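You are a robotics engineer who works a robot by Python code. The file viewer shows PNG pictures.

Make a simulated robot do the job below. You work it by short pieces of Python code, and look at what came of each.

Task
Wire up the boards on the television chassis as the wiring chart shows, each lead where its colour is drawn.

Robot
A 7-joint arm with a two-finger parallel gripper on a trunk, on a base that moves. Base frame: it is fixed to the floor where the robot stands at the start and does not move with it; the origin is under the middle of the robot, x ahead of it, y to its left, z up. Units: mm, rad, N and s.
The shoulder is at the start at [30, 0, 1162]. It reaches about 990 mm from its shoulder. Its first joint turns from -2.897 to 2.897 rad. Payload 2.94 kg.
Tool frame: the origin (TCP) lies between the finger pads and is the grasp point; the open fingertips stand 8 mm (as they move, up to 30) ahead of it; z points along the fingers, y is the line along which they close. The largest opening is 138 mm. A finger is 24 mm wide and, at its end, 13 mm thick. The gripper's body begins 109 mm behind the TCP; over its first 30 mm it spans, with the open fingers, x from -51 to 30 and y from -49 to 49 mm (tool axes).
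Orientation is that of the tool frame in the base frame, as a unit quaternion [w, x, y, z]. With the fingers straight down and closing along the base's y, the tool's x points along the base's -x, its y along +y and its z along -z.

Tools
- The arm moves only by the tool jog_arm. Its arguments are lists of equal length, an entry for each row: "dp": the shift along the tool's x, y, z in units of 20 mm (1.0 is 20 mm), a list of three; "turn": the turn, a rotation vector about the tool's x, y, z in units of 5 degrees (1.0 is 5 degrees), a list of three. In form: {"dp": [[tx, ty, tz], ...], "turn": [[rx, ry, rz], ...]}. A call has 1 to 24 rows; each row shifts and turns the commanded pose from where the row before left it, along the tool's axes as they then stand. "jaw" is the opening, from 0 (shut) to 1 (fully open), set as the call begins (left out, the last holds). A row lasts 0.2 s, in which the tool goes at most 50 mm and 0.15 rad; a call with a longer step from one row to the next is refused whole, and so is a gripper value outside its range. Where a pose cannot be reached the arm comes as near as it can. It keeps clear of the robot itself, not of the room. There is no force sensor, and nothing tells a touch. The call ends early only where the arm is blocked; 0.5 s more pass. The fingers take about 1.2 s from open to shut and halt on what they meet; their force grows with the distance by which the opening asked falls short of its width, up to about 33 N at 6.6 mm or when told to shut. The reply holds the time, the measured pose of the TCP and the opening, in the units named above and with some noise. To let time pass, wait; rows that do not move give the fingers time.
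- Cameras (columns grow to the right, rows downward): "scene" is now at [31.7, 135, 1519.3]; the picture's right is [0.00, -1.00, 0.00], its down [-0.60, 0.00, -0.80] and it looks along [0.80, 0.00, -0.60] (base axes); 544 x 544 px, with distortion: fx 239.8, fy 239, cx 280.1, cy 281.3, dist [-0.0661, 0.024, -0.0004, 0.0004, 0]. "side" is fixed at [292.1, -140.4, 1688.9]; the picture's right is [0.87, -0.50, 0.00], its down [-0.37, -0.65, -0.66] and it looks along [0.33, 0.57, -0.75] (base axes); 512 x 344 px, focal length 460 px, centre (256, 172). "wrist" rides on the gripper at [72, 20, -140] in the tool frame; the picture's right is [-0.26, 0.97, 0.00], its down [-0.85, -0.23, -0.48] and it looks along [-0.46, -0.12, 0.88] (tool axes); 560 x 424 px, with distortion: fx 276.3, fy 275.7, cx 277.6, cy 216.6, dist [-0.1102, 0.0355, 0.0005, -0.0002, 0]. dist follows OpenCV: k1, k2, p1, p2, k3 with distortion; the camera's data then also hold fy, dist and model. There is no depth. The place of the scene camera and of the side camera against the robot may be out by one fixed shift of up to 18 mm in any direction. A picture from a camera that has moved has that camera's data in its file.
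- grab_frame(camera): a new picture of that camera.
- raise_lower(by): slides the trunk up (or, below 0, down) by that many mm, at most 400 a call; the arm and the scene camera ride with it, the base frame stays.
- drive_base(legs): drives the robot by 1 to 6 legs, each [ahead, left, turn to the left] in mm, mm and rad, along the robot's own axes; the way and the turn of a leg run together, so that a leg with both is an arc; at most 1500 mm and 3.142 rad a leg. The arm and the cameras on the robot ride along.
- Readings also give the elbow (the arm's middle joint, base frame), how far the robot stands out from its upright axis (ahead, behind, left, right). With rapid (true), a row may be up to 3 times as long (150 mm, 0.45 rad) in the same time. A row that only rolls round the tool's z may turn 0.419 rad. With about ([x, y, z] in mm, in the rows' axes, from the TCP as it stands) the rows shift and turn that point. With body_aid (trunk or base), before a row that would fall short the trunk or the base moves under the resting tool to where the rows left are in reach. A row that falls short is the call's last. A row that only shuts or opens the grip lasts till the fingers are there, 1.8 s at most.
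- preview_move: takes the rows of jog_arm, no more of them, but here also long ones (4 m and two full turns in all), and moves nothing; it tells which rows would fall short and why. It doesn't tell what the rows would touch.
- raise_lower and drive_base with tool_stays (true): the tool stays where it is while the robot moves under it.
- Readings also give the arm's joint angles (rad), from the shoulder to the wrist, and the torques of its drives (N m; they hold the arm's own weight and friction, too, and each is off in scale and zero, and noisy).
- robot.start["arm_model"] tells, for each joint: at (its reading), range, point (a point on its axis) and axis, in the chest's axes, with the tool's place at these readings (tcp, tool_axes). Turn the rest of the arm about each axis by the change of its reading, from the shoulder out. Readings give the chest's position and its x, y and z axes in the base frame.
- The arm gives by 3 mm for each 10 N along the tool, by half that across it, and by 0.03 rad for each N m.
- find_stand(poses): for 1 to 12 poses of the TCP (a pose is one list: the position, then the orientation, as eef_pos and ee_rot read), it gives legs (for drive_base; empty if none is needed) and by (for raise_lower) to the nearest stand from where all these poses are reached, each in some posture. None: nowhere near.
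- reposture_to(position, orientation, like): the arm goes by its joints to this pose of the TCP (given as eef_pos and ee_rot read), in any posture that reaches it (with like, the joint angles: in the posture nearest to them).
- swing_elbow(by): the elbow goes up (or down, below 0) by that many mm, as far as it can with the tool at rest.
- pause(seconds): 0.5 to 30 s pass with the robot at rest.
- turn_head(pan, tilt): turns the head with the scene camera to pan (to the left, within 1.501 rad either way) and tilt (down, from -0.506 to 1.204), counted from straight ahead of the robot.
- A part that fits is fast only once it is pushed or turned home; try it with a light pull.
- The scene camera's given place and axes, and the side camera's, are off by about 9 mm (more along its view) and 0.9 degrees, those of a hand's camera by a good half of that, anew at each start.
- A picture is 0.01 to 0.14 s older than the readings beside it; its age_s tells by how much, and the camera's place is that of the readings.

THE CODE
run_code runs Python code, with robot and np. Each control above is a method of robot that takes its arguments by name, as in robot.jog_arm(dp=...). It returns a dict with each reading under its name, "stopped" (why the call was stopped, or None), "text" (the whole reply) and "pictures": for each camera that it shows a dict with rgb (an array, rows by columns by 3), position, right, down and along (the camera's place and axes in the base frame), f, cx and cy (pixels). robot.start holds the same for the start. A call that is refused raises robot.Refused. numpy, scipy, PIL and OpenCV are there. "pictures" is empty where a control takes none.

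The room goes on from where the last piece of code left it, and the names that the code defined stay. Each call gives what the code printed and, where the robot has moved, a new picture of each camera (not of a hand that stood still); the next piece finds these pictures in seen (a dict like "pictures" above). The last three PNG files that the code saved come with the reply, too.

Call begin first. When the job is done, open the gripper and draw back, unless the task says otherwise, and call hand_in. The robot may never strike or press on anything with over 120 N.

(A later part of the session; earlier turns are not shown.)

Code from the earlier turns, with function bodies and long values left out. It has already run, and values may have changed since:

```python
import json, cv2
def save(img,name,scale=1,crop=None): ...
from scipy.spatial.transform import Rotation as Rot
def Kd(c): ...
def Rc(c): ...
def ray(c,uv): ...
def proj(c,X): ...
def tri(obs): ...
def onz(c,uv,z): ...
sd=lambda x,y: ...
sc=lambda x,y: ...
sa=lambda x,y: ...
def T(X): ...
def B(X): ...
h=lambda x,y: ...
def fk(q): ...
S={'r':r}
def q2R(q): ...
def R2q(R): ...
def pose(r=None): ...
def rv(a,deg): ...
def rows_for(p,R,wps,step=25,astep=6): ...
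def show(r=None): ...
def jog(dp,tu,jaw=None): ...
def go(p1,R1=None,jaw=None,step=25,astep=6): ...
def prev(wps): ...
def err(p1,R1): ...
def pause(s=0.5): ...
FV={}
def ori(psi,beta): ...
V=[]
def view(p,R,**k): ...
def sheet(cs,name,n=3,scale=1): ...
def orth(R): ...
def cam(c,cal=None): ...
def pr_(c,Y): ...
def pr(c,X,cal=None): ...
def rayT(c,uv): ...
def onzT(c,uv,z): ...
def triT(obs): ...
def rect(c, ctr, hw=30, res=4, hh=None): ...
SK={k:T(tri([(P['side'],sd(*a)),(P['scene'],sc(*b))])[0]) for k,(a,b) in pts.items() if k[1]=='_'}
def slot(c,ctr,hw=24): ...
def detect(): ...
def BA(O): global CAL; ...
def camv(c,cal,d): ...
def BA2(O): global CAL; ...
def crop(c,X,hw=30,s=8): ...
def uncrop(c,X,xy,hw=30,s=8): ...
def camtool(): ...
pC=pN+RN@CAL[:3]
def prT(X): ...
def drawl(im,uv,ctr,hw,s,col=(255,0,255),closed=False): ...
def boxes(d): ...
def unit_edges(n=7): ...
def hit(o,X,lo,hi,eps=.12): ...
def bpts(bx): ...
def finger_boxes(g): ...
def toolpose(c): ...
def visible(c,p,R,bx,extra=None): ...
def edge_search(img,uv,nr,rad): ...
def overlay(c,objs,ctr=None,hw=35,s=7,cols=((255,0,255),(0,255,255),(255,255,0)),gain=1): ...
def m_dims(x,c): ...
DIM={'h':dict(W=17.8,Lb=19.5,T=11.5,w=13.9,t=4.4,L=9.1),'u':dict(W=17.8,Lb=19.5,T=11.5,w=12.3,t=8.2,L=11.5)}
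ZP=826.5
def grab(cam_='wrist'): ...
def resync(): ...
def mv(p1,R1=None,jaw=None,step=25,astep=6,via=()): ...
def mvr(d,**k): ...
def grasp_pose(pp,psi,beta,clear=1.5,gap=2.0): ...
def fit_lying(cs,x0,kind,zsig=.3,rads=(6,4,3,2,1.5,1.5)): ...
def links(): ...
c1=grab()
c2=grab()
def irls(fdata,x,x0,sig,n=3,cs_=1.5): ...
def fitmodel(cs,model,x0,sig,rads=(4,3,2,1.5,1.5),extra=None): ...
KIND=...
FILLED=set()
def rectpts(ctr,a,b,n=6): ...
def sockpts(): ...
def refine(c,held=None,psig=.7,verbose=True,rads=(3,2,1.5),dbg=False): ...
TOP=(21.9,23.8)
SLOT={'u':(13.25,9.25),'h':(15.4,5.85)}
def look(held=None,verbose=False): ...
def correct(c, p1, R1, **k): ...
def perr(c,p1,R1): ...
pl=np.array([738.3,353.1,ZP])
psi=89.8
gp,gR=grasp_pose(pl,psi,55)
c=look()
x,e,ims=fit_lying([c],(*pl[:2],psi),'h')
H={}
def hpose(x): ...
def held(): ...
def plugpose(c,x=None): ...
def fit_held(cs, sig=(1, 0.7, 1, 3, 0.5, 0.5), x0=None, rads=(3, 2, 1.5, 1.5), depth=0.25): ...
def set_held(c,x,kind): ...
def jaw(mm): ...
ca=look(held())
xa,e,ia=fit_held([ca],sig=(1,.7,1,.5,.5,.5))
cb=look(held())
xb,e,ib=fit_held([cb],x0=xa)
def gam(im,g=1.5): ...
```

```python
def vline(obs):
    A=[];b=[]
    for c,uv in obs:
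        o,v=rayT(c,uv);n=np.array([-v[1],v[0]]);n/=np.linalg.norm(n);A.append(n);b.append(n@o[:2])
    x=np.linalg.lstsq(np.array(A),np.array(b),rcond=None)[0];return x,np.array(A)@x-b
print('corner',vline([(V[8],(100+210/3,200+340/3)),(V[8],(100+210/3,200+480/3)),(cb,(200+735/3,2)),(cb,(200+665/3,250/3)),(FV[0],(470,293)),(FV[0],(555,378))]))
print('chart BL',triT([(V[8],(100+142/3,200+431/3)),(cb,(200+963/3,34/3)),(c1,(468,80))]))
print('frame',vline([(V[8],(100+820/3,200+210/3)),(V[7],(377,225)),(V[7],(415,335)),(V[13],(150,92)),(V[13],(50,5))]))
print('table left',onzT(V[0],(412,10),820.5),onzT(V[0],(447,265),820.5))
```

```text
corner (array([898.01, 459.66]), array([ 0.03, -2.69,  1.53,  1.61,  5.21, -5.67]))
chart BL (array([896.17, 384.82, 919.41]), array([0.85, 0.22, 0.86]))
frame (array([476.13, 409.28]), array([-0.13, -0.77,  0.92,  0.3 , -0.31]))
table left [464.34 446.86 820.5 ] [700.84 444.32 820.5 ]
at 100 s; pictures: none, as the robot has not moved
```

```python
def tool_for(pp,Rp):
    hp,hR=hpose(H['x']);tR=Rp@hR.T;return np.array(pp,float)-tR@hp,tR
def carry(wps,step=12,astep=5):
    w=[tool_for(p,ori(a,b)) for p,a,b in wps];return mv(*w[-1],via=w[:-1],step=step,astep=astep)
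carry([((735,320,885),90,70),((725,270,900),90,40)]);show()
im1=grab('scene')
carry([((710,240,900),180,30)]);show()
S['r']=robot.turn_head(pan=-0.1,tilt=0.85)
save(im1['rgb'],'a.png',4,(190,170,390,360))
```

```text
p [726.88 266.23 936.8 ] z [ 0.01  0.09 -1.  ] y [ 1.   -0.    0.01] grip 17.8 q [-0.363, 0.639, -0.19, 1.73, 0.279, 0.778, 1.587] stop None
p [704.94 239.11 937.7 ] z [ 0.09 -0.   -1.  ] y [ 0.  1. -0.] grip 17.8 q [-0.145, 0.543, 0.105, 1.895, -0.131, 0.627, 0.337] stop None
at 109 s; pictures: scene, wrist, side, a.png
```

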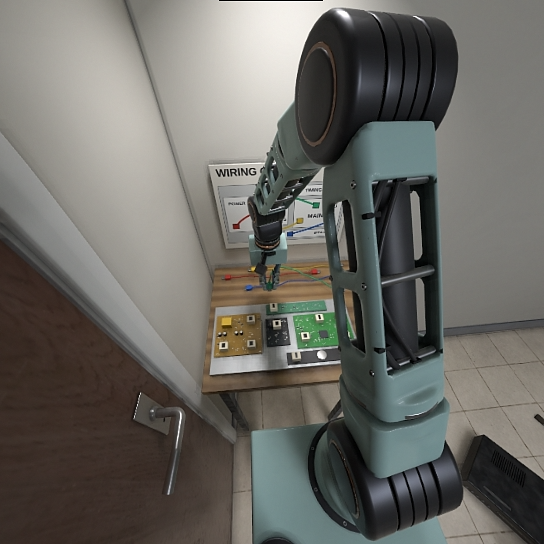

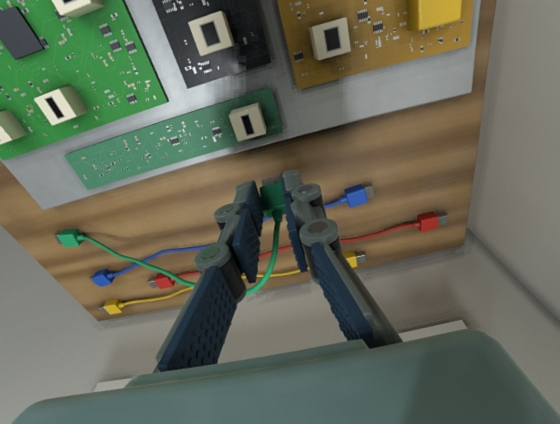

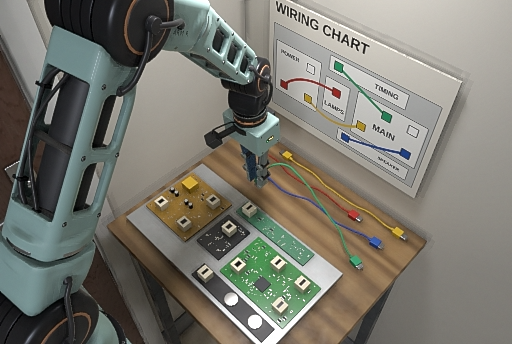

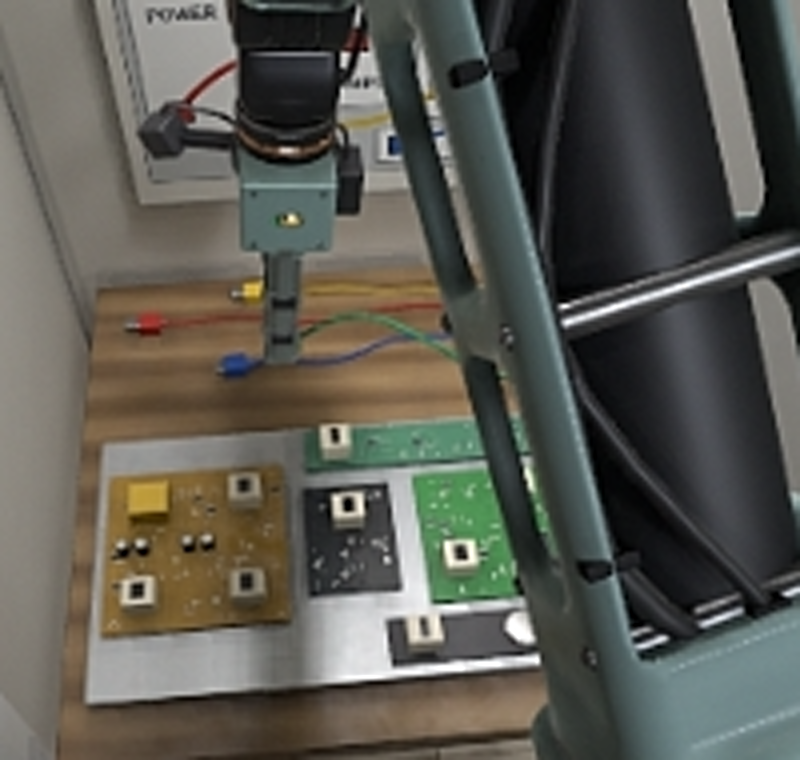

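```python
tg=SK['T_grn']
carry([((690,235,900),225,15),(tg+[0,0,30],270,0)]);show()
def ins_state(c,k,psi):
    pp,Rp=plugpose(c);tip=pp+Rp[:,2]*DIM[H['kind']]['L']
    return tip-SK[k],np.degrees(Rot.from_matrix(Rp@ori(psi,0).T).as_rotvec())
def sockdots(im,c,k,ctr,hw,s):
    for sz in (TOP,SLOT[KIND[k]]):
        for q in (pr(c,rectpts(SK[k],*sz)[0])-ctr+hw)*s: cv2.circle(im,(int(round(q[0]*16)),int(round(q[1]*16))),18,(255,128,0),-1,cv2.LINE_AA,4)
def insview(c,k,hw=40,s=8):
    ctr=(pr(c,plugpose(c)[0])[0]+pr(c,SK[k])[0])/2
    a=crop(c,ctr,hw,s);b=overlay(c,[(*plugpose(c),boxes(DIM[H['kind']]))],ctr,hw,s);sockdots(b,c,k,ctr,hw,s);return np.hstack([a,b])
c=look(held(),True);print(ins_state(c,'T_grn',270),fit_held([c])[:2]);save(insview(c,'T_grn'),'a.png')
```

```text
p [673.3  204.72 915.8 ] z [ 0.01  0.57 -0.82] y [-1.    0.01 -0.  ] grip 18.3 q [0.976, 1.021, 1.045, 1.955, -0.37, 0.674, -1.436] stop None
refine [ 0.12  0.12 -0.26 -0.03 -0.03 -0.01] n 238 mad 0.24
(array([ 0.44, -1.33, 20.82]), array([ 0.09,  0.06, -0.4 ])) (array([-1.54,  0.21, 38.17, 31.36, -0.07,  0.15]), np.float64(0.30071813824090027))
at 114 s; pictures: scene, wrist, side, a.png
```

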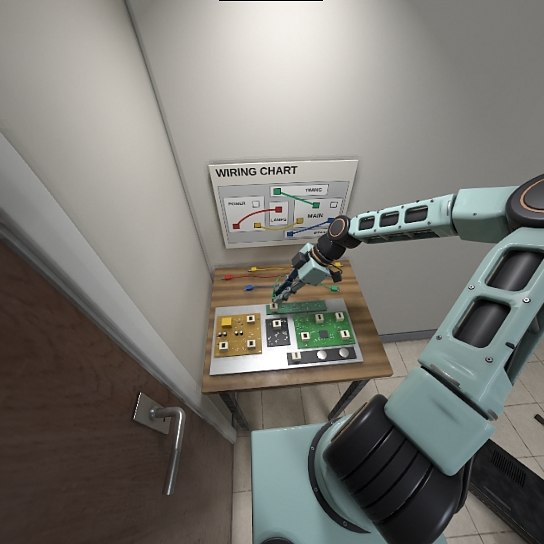

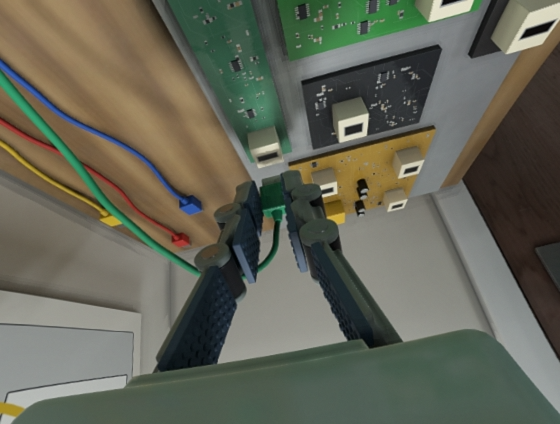

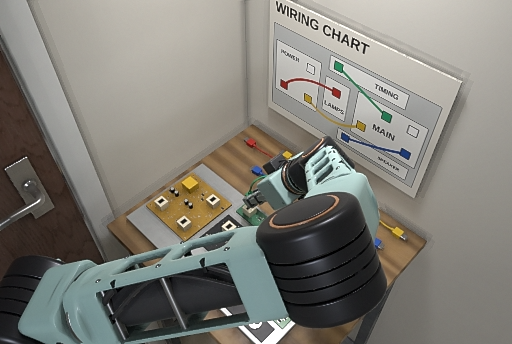

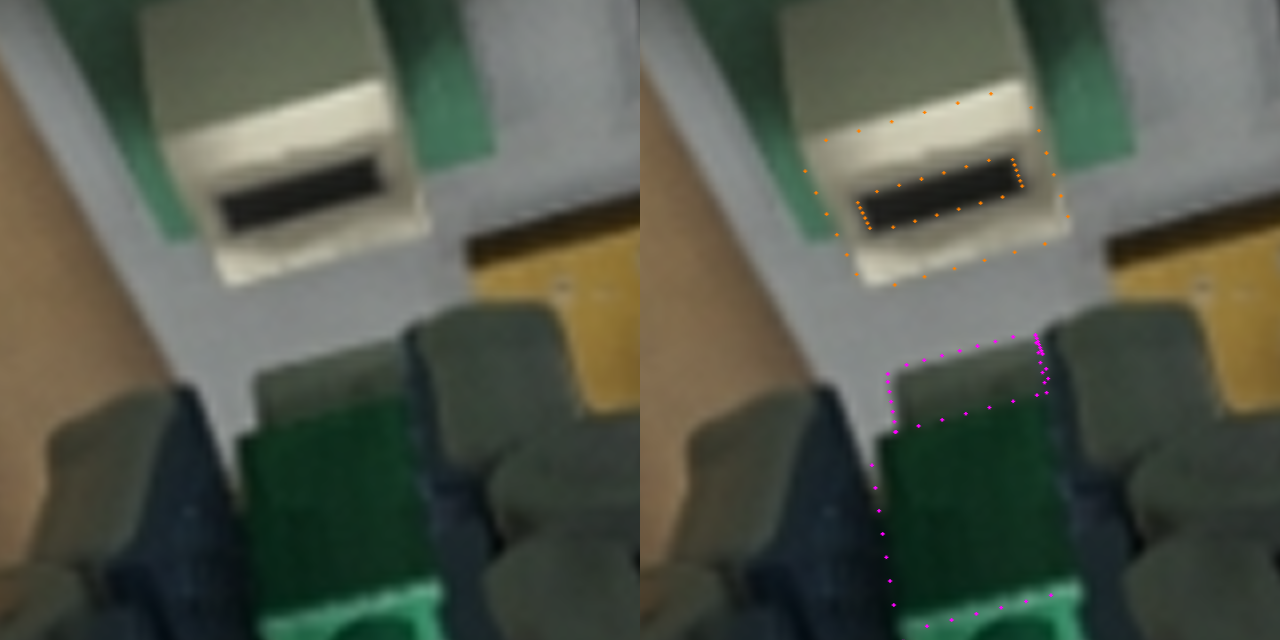

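```python
H['x'][1]=0.2
def servo(k,psi,hgt,c,n=4,tol=.25,off=(0,0),gain=1.0):
    for i in range(n):
        d,a=ins_state(c,k,psi);e_=d-[off[0],off[1],hgt]
        if i>0 and np.abs(e_[:2]).max()<tol and abs(e_[2])<.7:break
        tp,tR=tool_for(SK[k]+[off[0],off[1],hgt+DIM[H['kind']]['L']],ori(psi,0))
        if np.abs(a).max()<.5:
            mvr(-e_*gain,step=5)
        else: correct(c,tp,tR,step=5)
        c=look(held());print(*ins_state(c,k,psi))
    return c
c=servo('T_grn',270,6,c,1)
c=servo('T_grn',270,2,c,5)
print(fit_held([c])[:2],S['r']['joint torques']);save(insview(c,'T_grn',30,10),'a.png')
```

```text
[-0.86 -0.52  5.48] [0.01 0.11 0.17]
[0.22 0.33 1.68] [0.01 0.09 0.15]
[0.25 0.32 1.7 ] [0.01 0.08 0.15]
[0.29 0.3  2.82] [0.03 0.02 0.16]
[ 0.17 -0.65  1.66] [0.08 0.03 0.11]
[-0.74  0.38  2.67] [ 0.07 -0.01  0.08]
(array([-1.46,  0.03, 38.18, 31.73, -0.15,  0.25]), np.float64(0.3059066269041604)) [-0.47, -11.96, 9.09, -1.85, 0.82, 0.01, -0.08]
at 120 s; pictures: scene, wrist, side, a.png
```

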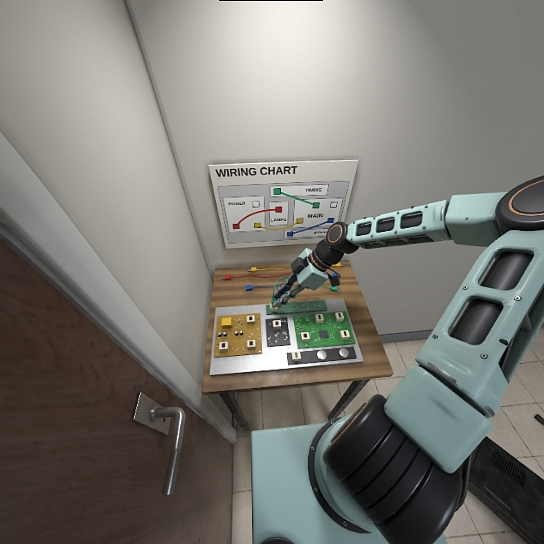

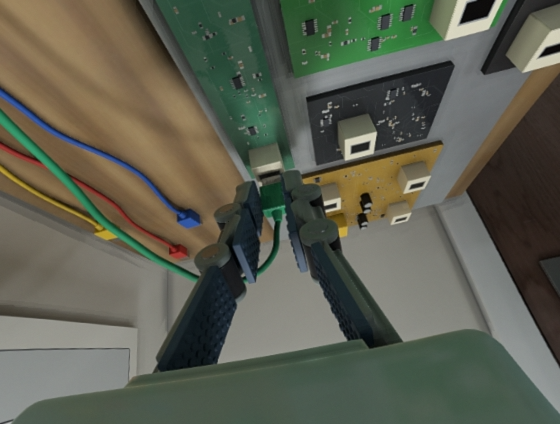

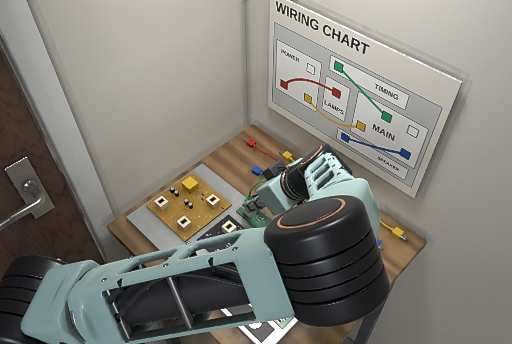

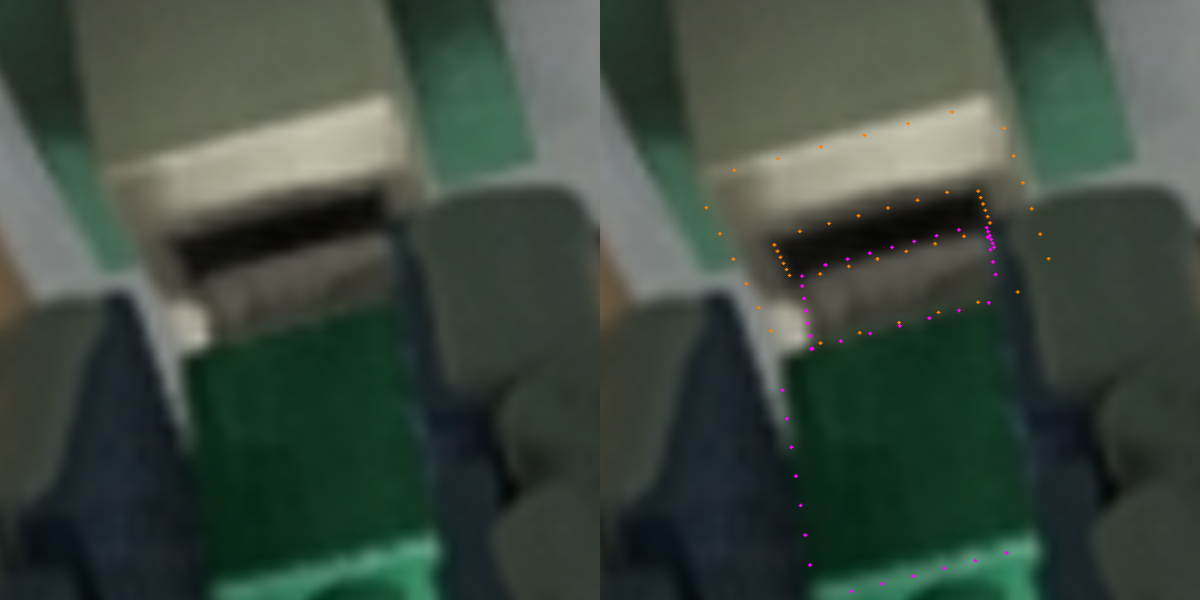

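```python
def torq(n=3):
    t=[]
    for i in range(n): pause();t.append(S['r']['joint torques'])
    return np.mean(t,0)
def force(t,t0):
    ps,as_=links();tp=plugpose(grab())[0] if 'x' in H else pose()[0]
    J=np.array([np.cross(a,(tp-p)/1000) for p,a in zip(ps,as_)]);w_=1/np.array([.4,.4,.4,.3,.1,.1,.1])
    return -np.linalg.lstsq(J*w_[:,None],(t-t0)*w_,rcond=None)[0]   # force on the plug
t0=torq()
def stepdown(k,psi,c,dz,g=.6,lat=None):
    d,a=ins_state(c,k,psi);l=-g*np.clip(d[:2],-1,1) if lat is None else lat
    mvr([l[0],l[1],-dz],step=2);t=torq(2);c=look(held());d,a=ins_state(c,k,psi)
    hp,hR=hpose(H['x']);cz=(S['cmd'][0]+S['cmd'][1]@(hp+hR[:,2]*DIM[H['kind']]['L']))-SK[k]
    print('tip',d,'cmd',cz,'ang',a,'F',force(t,t0).round(1),'grip',c['grip']);return c
ims=[]
for i in range(4):
    c=stepdown('T_grn',270,c,1.3);ims.append(insview(c,'T_grn',25,8)[:,:400])
sheet(ims,'a.png',4)
```

```text
tip [0.24 0.42 1.51] cmd [-0.07  1.31  1.44] ang [0.01 0.04 0.13] F [ 0.   0.1 -0.4] grip 18.1
tip [ 0.19 -0.77  0.53] cmd [-0.21  1.06  0.14] ang [0.06 0.05 0.1 ] F [-0.   0.2 -0.3] grip 18.1
tip [ 0.06 -0.27 -0.47] cmd [-0.33  1.53 -1.16] ang [0.11 0.03 0.12] F [-0.   0.3  1.2] grip 18.1
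tip [-0.11 -0.11 -1.88] cmd [-0.36  1.69 -2.46] ang [0.18 0.09 0.15] F [-0.1  0.3  2.9] grip 18.1
at 130 s; pictures: scene, wrist, side, a.png
```

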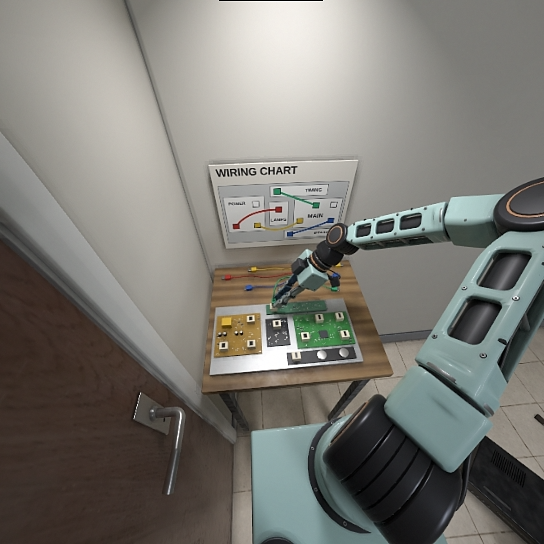

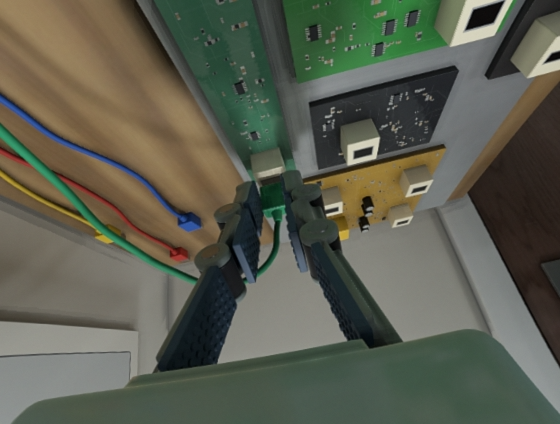

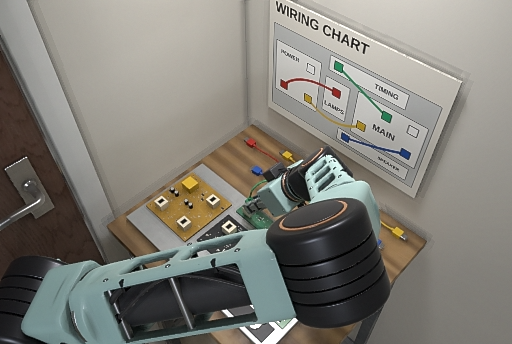

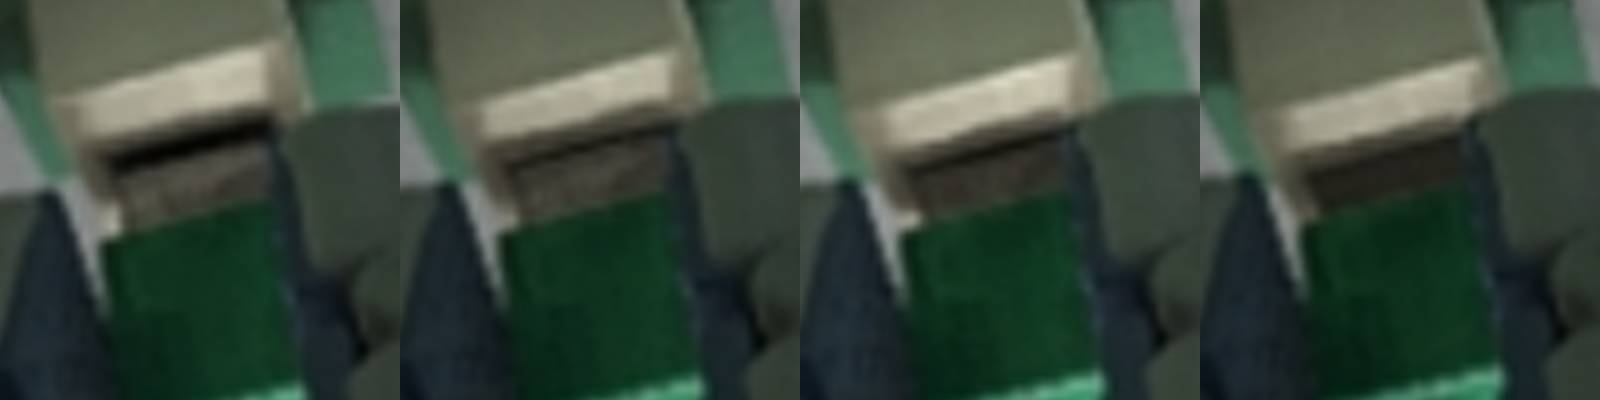

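```python
ims=[]
for i in range(4):
    c=stepdown('T_grn',270,c,1.5,lat=(0,0));print('   held',fit_held([c])[0]);ims.append(gam(insview(c,'T_grn',25,8)[:,:400]))
sheet(ims,'a.png',4)
```

```text
tip [-0.   -0.29 -2.17] cmd [-0.36  1.69 -3.96] ang [0.24 0.07 0.21] F [-1.2  0.1  4.4] grip 18.1
   held [-1.19  0.21 38.28 32.64 -0.13  0.11]
tip [ 0.07 -0.29 -3.1 ] cmd [-0.36  1.69 -5.46] ang [0.27 0.   0.22] F [-0.3  0.2  6.2] grip 18.1
   held [-1.55  0.07 38.15 30.92 -0.13  0.19]
tip [ 0.06 -0.29 -3.46] cmd [-0.36  1.69 -6.96] ang [ 0.32 -0.02  0.22] F [-0.3  0.3  7.5] grip 18.1
   held [-1.7   0.2  38.09 30.31 -0.19  0.23]
tip [ 0.04 -0.26 -4.36] cmd [-0.36  1.69 -8.46] ang [ 0.34 -0.05  0.12] F [-0.8 -1.4  9.7] grip 18.1
   held [-2.19  0.19 37.91 28.26 -0.14  0.18]
at 137 s; pictures: scene, wrist, side, a.png
```

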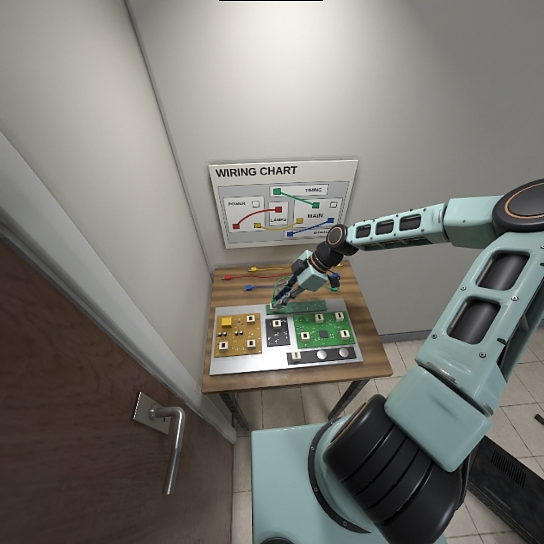

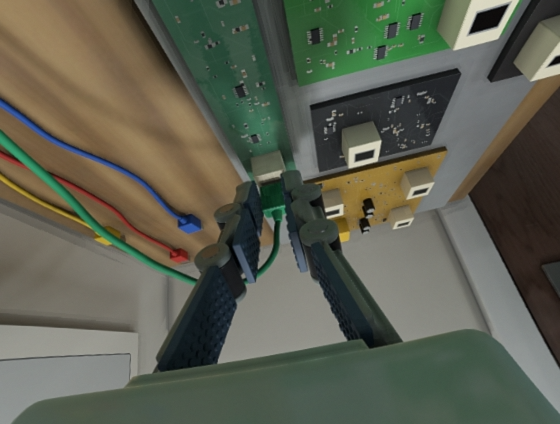

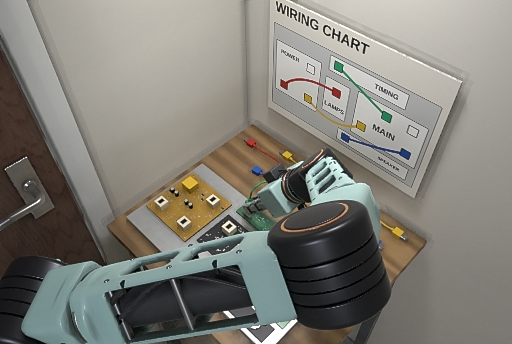

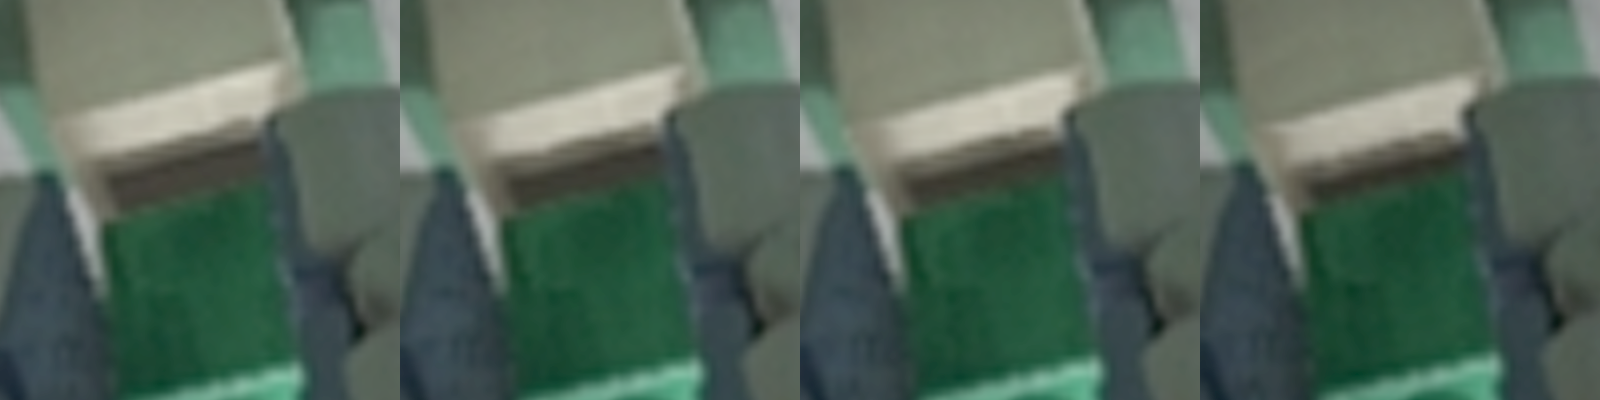

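```python
def fit_body(c,sig=(1,.7,.3,3,.5,.5)):
    x0=np.array(H['x']);d=x0[:3]-pC;d[1]=0;d/=np.linalg.norm(d);A=np.array([np.cross([0,1,0],d),[0,1,0],d]).T
    full=lambda y:np.r_[x0[:3]+A@y[:3],x0[3:]+y[3:]]
    m=lambda y,c:(*plugpose(c,full(y)),boxes(DIM[H['kind']])[:1])
    y,e=fitmodel([c],m,np.zeros(6),sig,(2,1.5));return full(y)
print('ref',fit_body(H['ref']),'now',fit_body(c))
ims=[]
for i in range(4):
    c=stepdown('T_grn',270,c,1.5,lat=(0,0));print('   held',fit_body(c));ims.append(gam(insview(c,'T_grn',25,8)[:,:400]))
sheet(ims,'a.png',4)
```

```text
ref [-1.21 -0.29 38.27 34.44  0.05 -0.16] now [-1.29  0.29 38.24 32.09 -0.1   0.08]
tip [ 0.15 -0.31 -5.02] cmd [-0.36  1.69 -9.96] ang [ 0.41 -0.03  0.16] F [-0.9 -1.5 12.6] grip 18.1
   held [-1.25  0.28 38.27 32.28 -0.11  0.1 ]
tip [ 0.18 -0.38 -8.38] cmd [ -0.36   1.69 -11.46] ang [0.3  0.01 0.23] F [-0.8 -0.9  9.2] grip 18.1
   held [-1.66  0.3  38.13 30.82 -0.11  0.11]
tip [ 0.06 -0.32 -8.8 ] cmd [ -0.36   1.69 -12.96] ang [ 0.5  -0.09  0.15] F [-0.5  0.9 10.7] grip 18.1
   held [-1.67  0.31 38.13 30.79 -0.13  0.13]
LARGE ERR (array([-1.18, -2.19,  5.38]), array([ 0.57, -0.08,  0.18]))
tip [ 0.02 -0.27 -9.05] cmd [ -0.36   1.69 -14.46] ang [ 0.64 -0.11  0.23] F [-0.9  0.7 15.7] grip 18.1
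   held [-1.69  0.32 38.13 30.81 -0.11  0.08]
at 145 s; pictures: scene, wrist, side, a.png
```

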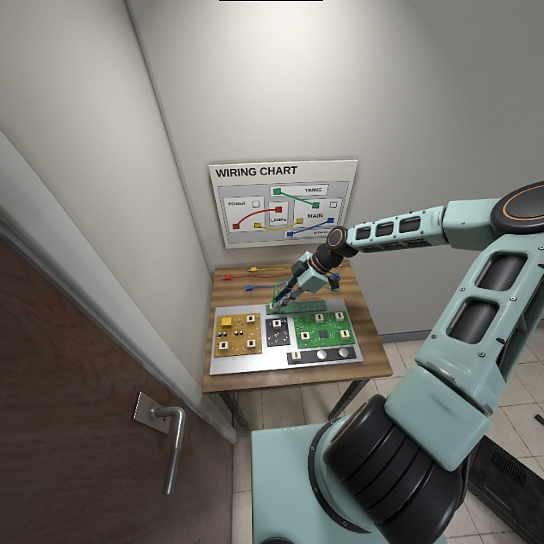

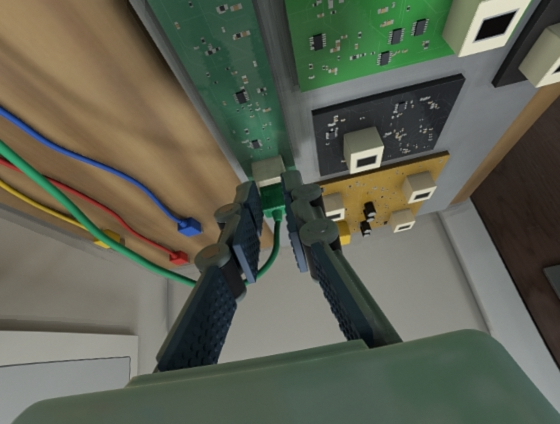

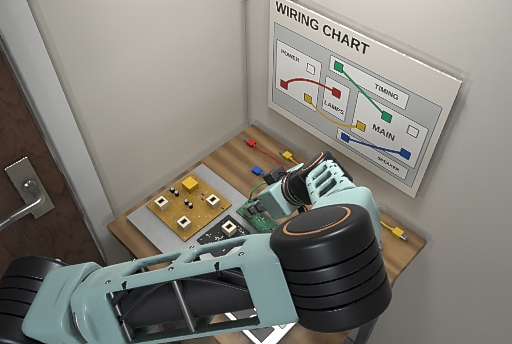

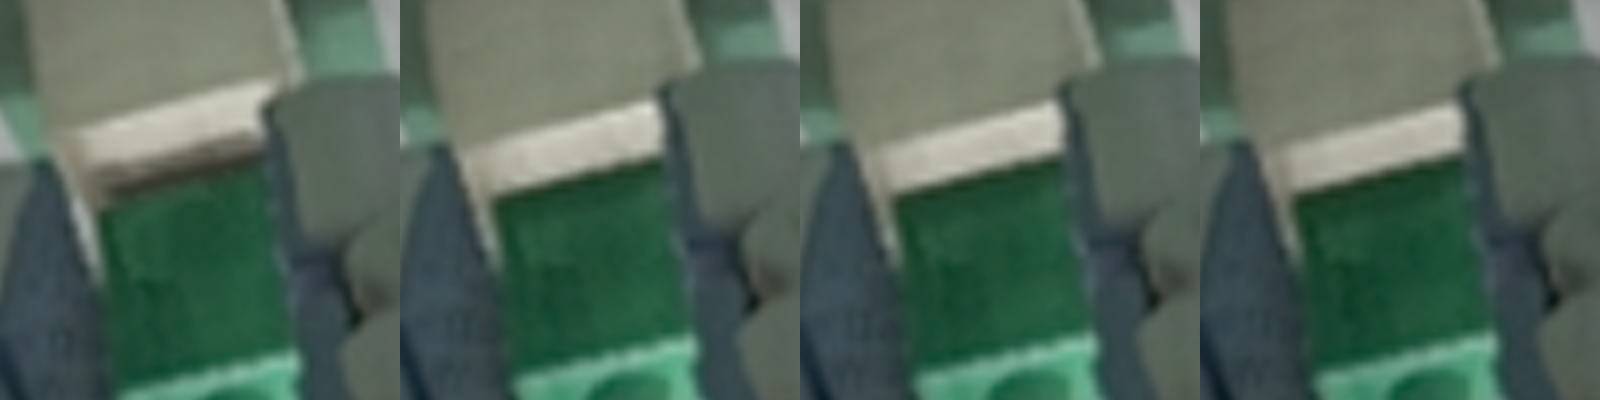

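```python
c=stepdown('T_grn',270,c,-5,lat=(0,-1.0))
c=stepdown('T_grn',270,c,-1.5,lat=(0,0))
c=stepdown('T_grn',270,c,-1.0,lat=(0,0))
c=stepdown('T_grn',270,c,3.5,lat=(0,0))
print(jaw(32));FILLED.add('T_grn')
c=look();p_,R_=S['cmd']
mv(p_-R_[:,2]*25,step=8);c3=look()
mv(p_-R_[:,2]*70+[0,0,10],step=15);c4=look()
m=lambda x,c:(SK['T_grn']+x[:3],ori(270,0),boxes(DIM['h'])[:1])
print(fitmodel([c3,c4],m,np.zeros(3),[.2,.2,3]))
sheet([gam(crop(a,SK['T_grn']+[0,0,8],35,7)) for a in (c,c3,c4)],'a.png')
```

```text
tip [-0.   -0.3  -8.76] cmd [-0.36  0.69 -9.46] ang [ 0.16 -0.17  0.21] F [0.  0.6 3.3] grip 18.1
tip [-0.   -0.35 -8.74] cmd [-0.36  0.69 -7.96] ang [ 0.08 -0.13  0.18] F [ 0.7  2.9 -1.6] grip 18.1
tip [-0.02 -0.34 -8.74] cmd [-0.36  0.69 -6.96] ang [ 0.09 -0.13  0.17] F [ 0.7  2.7 -1.4] grip 18.1
tip [ 0.04 -0.41 -8.93] cmd [ -0.36   0.69 -10.46] ang [ 0.39 -0.08  0.12] F [0.1 3.  6. ] grip 18.1
32.1
(array([ 0.13,  0.07, -0.27]), np.float64(0.4266674449402719))
at 158 s; pictures: scene, wrist, side, a.png
```

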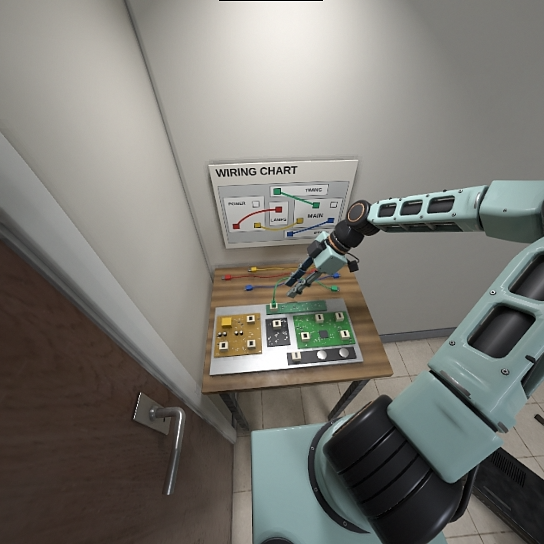

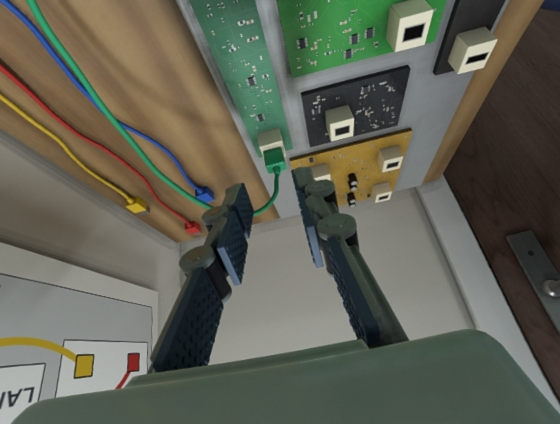

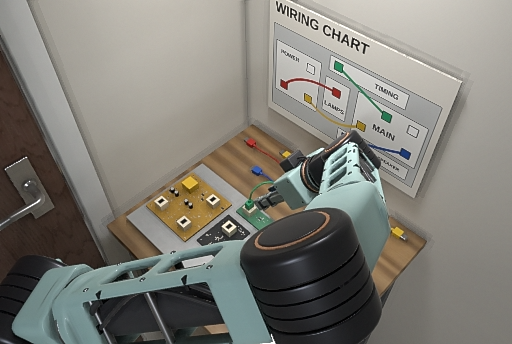

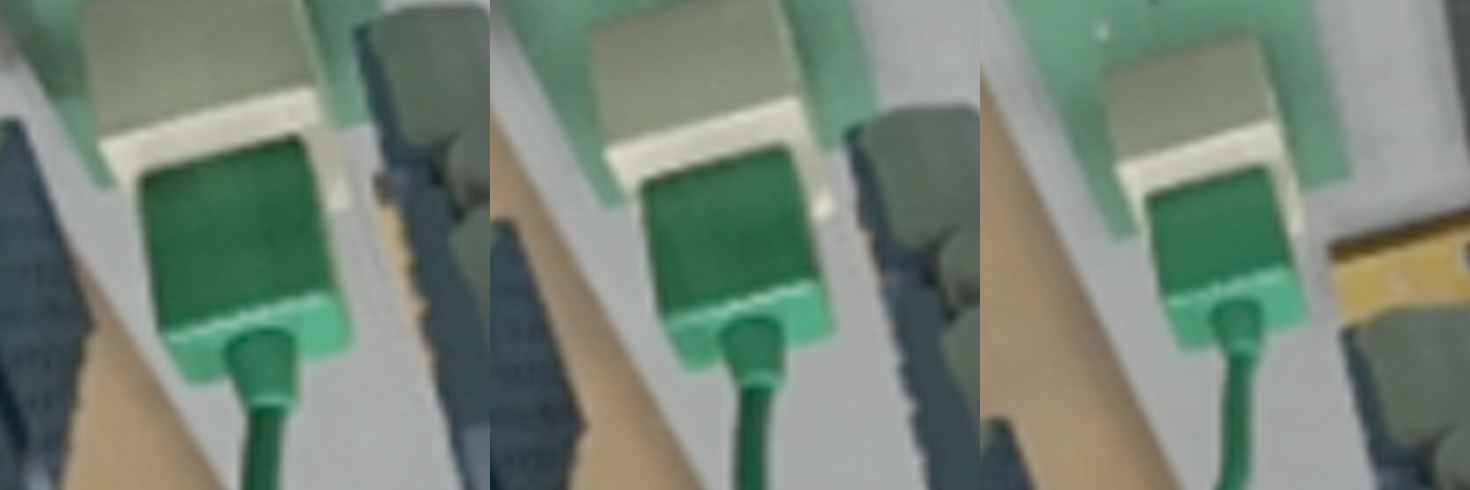

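```python
mv((660,130,1030),ori(270,-15));mv((690,60,1010),ori(230,10));c=look();c5=c
save(c['rgb'],'a.png',2)
mv((720,40,980),ori(270,20));c6=look();show()
save(c6['rgb'],'b.png',2)
```

```text
p [719.36  40.02 980.9 ] z [-0.   -0.34 -0.94] y [-1.  0.  0.] grip 32.1 q [0.552, 0.668, 0.733, 1.787, -0.915, 1.086, -0.939] stop None
at 164 s; pictures: scene, wrist, side, a.png, b.png
```

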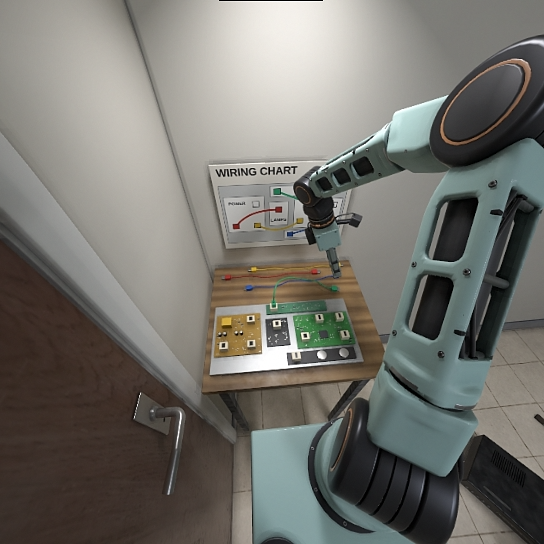

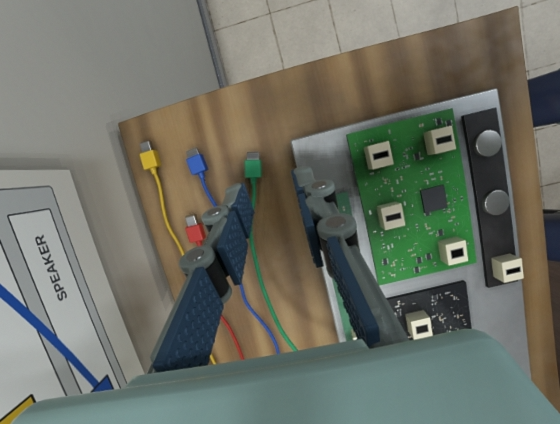

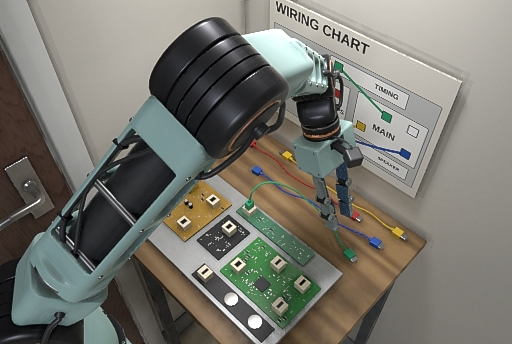

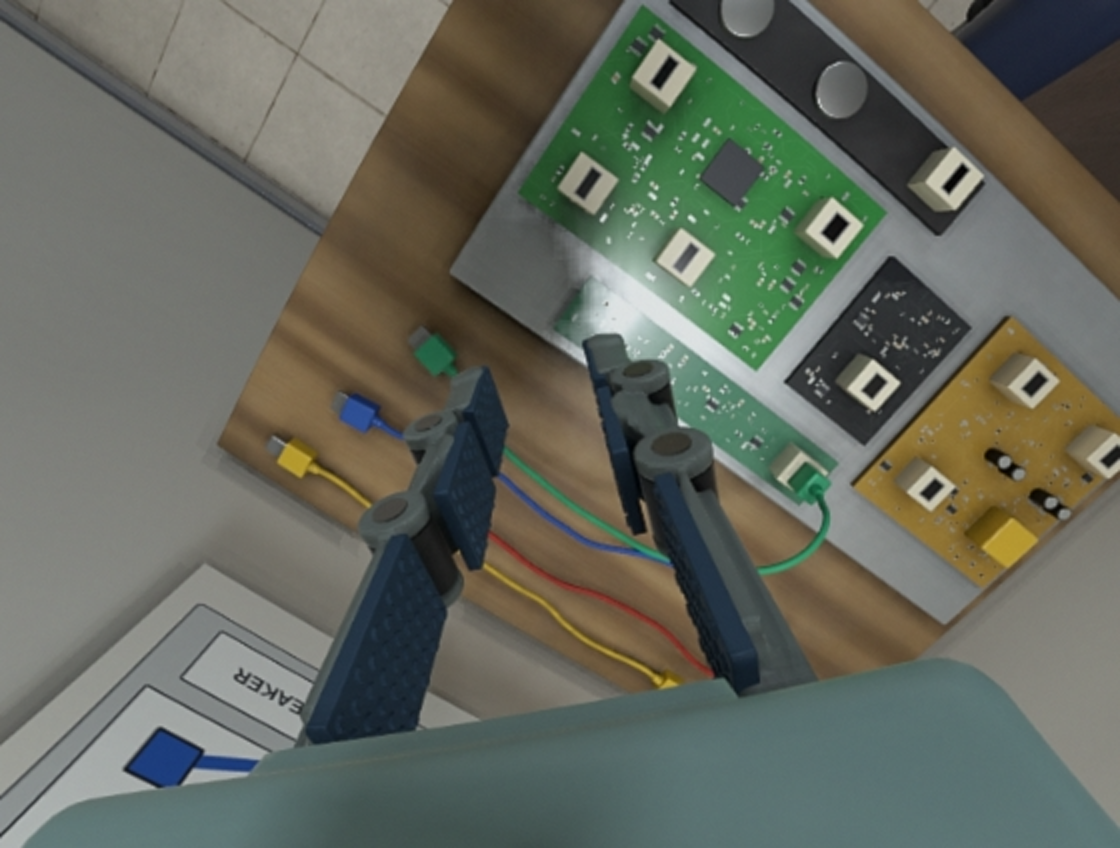

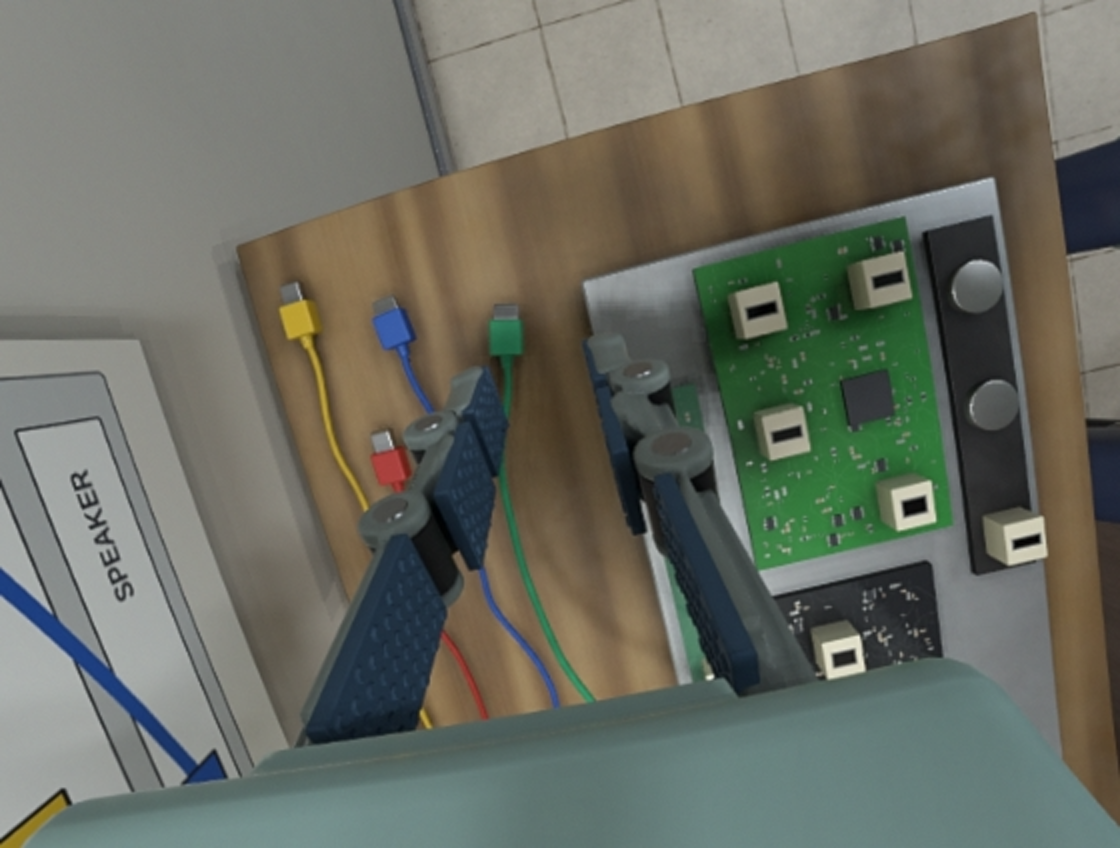

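```python
def init_px(c,front,rear,z=832.3):
    a=onzT(c,front,z);b=onzT(c,rear,z);return np.array([a[0],a[1],np.degrees(np.arctan2(a[1]-b[1],a[0]-b[0]))%360])
x0=init_px(c6,(252.7,160),(252.7,176.5));print(x0)
x,e,ims=fit_lying([c5,c6],x0,'h',zsig=1);print(x,e);sheet(ims,'a.png',2)
gp,gR=grasp_pose((x[0],x[1],ZP),x[2],55)
prev([(gp+[0,0,90],gR),(gp,gR)])
mv(gp+[0,0,80],gR,jaw=34);c=look();show();print(links()[0])
```

```text
[744.76  -3.93 254.56]
[745.58  -5.   256.56 825.89] 0.31330135192389647
every row is in reach
p [751.75  25.84 928.  ] z [-0.19 -0.8  -0.57] y [-0.97  0.23  0.  ] grip 33.6 q [0.058, 1.07, 0.389, 1.37, -1.145, 1.56, -0.565] stop None
[[ 226.31  133.53 1021.5 ]
 [ 226.31  133.53 1161.5 ]
 [ 320.92  128.16 1213.38]
 [ 557.52  127.71 1306.61]
 [ 654.31  161.32 1249.82]
 [ 804.3   241.34 1083.33]
 [ 790.92  185.54 1043.25]]
at 166 s; pictures: scene, wrist, side, a.png
```

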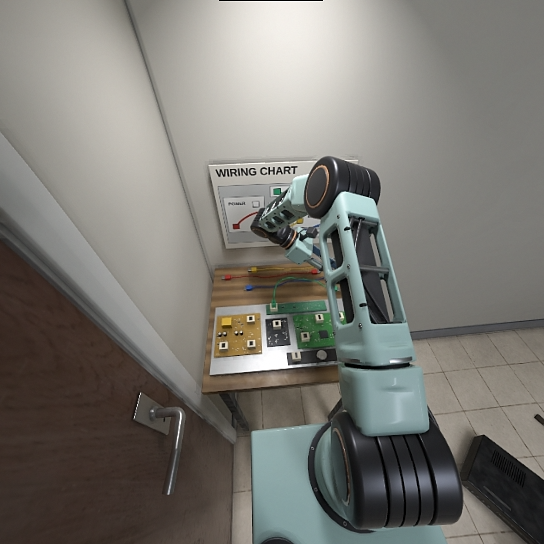

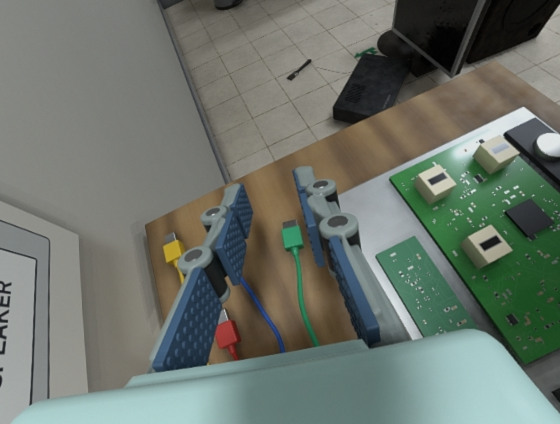

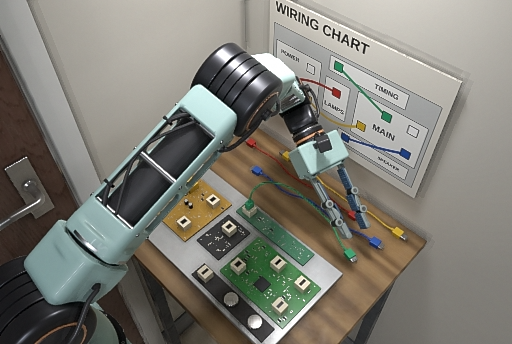

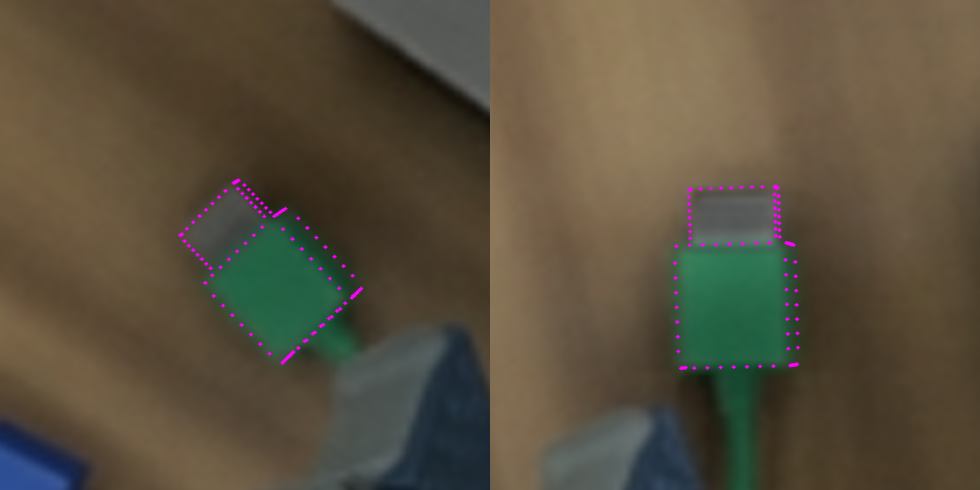

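```python
def approach(c,x,kind,beta,hs,**gk):
    ims=[]
    for hgt in hs:
        gp,gR=grasp_pose((x[0],x[1],ZP),x[2],beta,**gk)
        correct(c,gp+[0,0,hgt],gR,step=10 if hgt>10 else 4);c=look()
        x,e,im=fit_lying([c],x[:3],kind);ims+=im
        gp,gR=grasp_pose((x[0],x[1],ZP),x[2],beta,**gk);print(hgt,'plug',x,round(e,2),'err',*perr(c,gp+[0,0,hgt],gR))
    return c,x,ims
c,x,ims=approach(c,x,'h',55,[45,20,7]);sheet(ims,'a.png')
```

```text
45 plug [745.94  -5.35 257.39 826.35] 0.48 err [ 0.36 -1.13  1.61] [-0.1   0.12 -0.87]
20 plug [745.72  -4.99 257.3  826.28] 0.51 err [ 0.63 -0.27 -0.24] [-0.13 -0.26 -0.26]
7 plug [745.87  -4.92 257.81 826.25] 0.55 err [-0.34 -0.73 -1.26] [-0.07  0.16 -0.25]
at 172 s; pictures: scene, wrist, side, a.png
```

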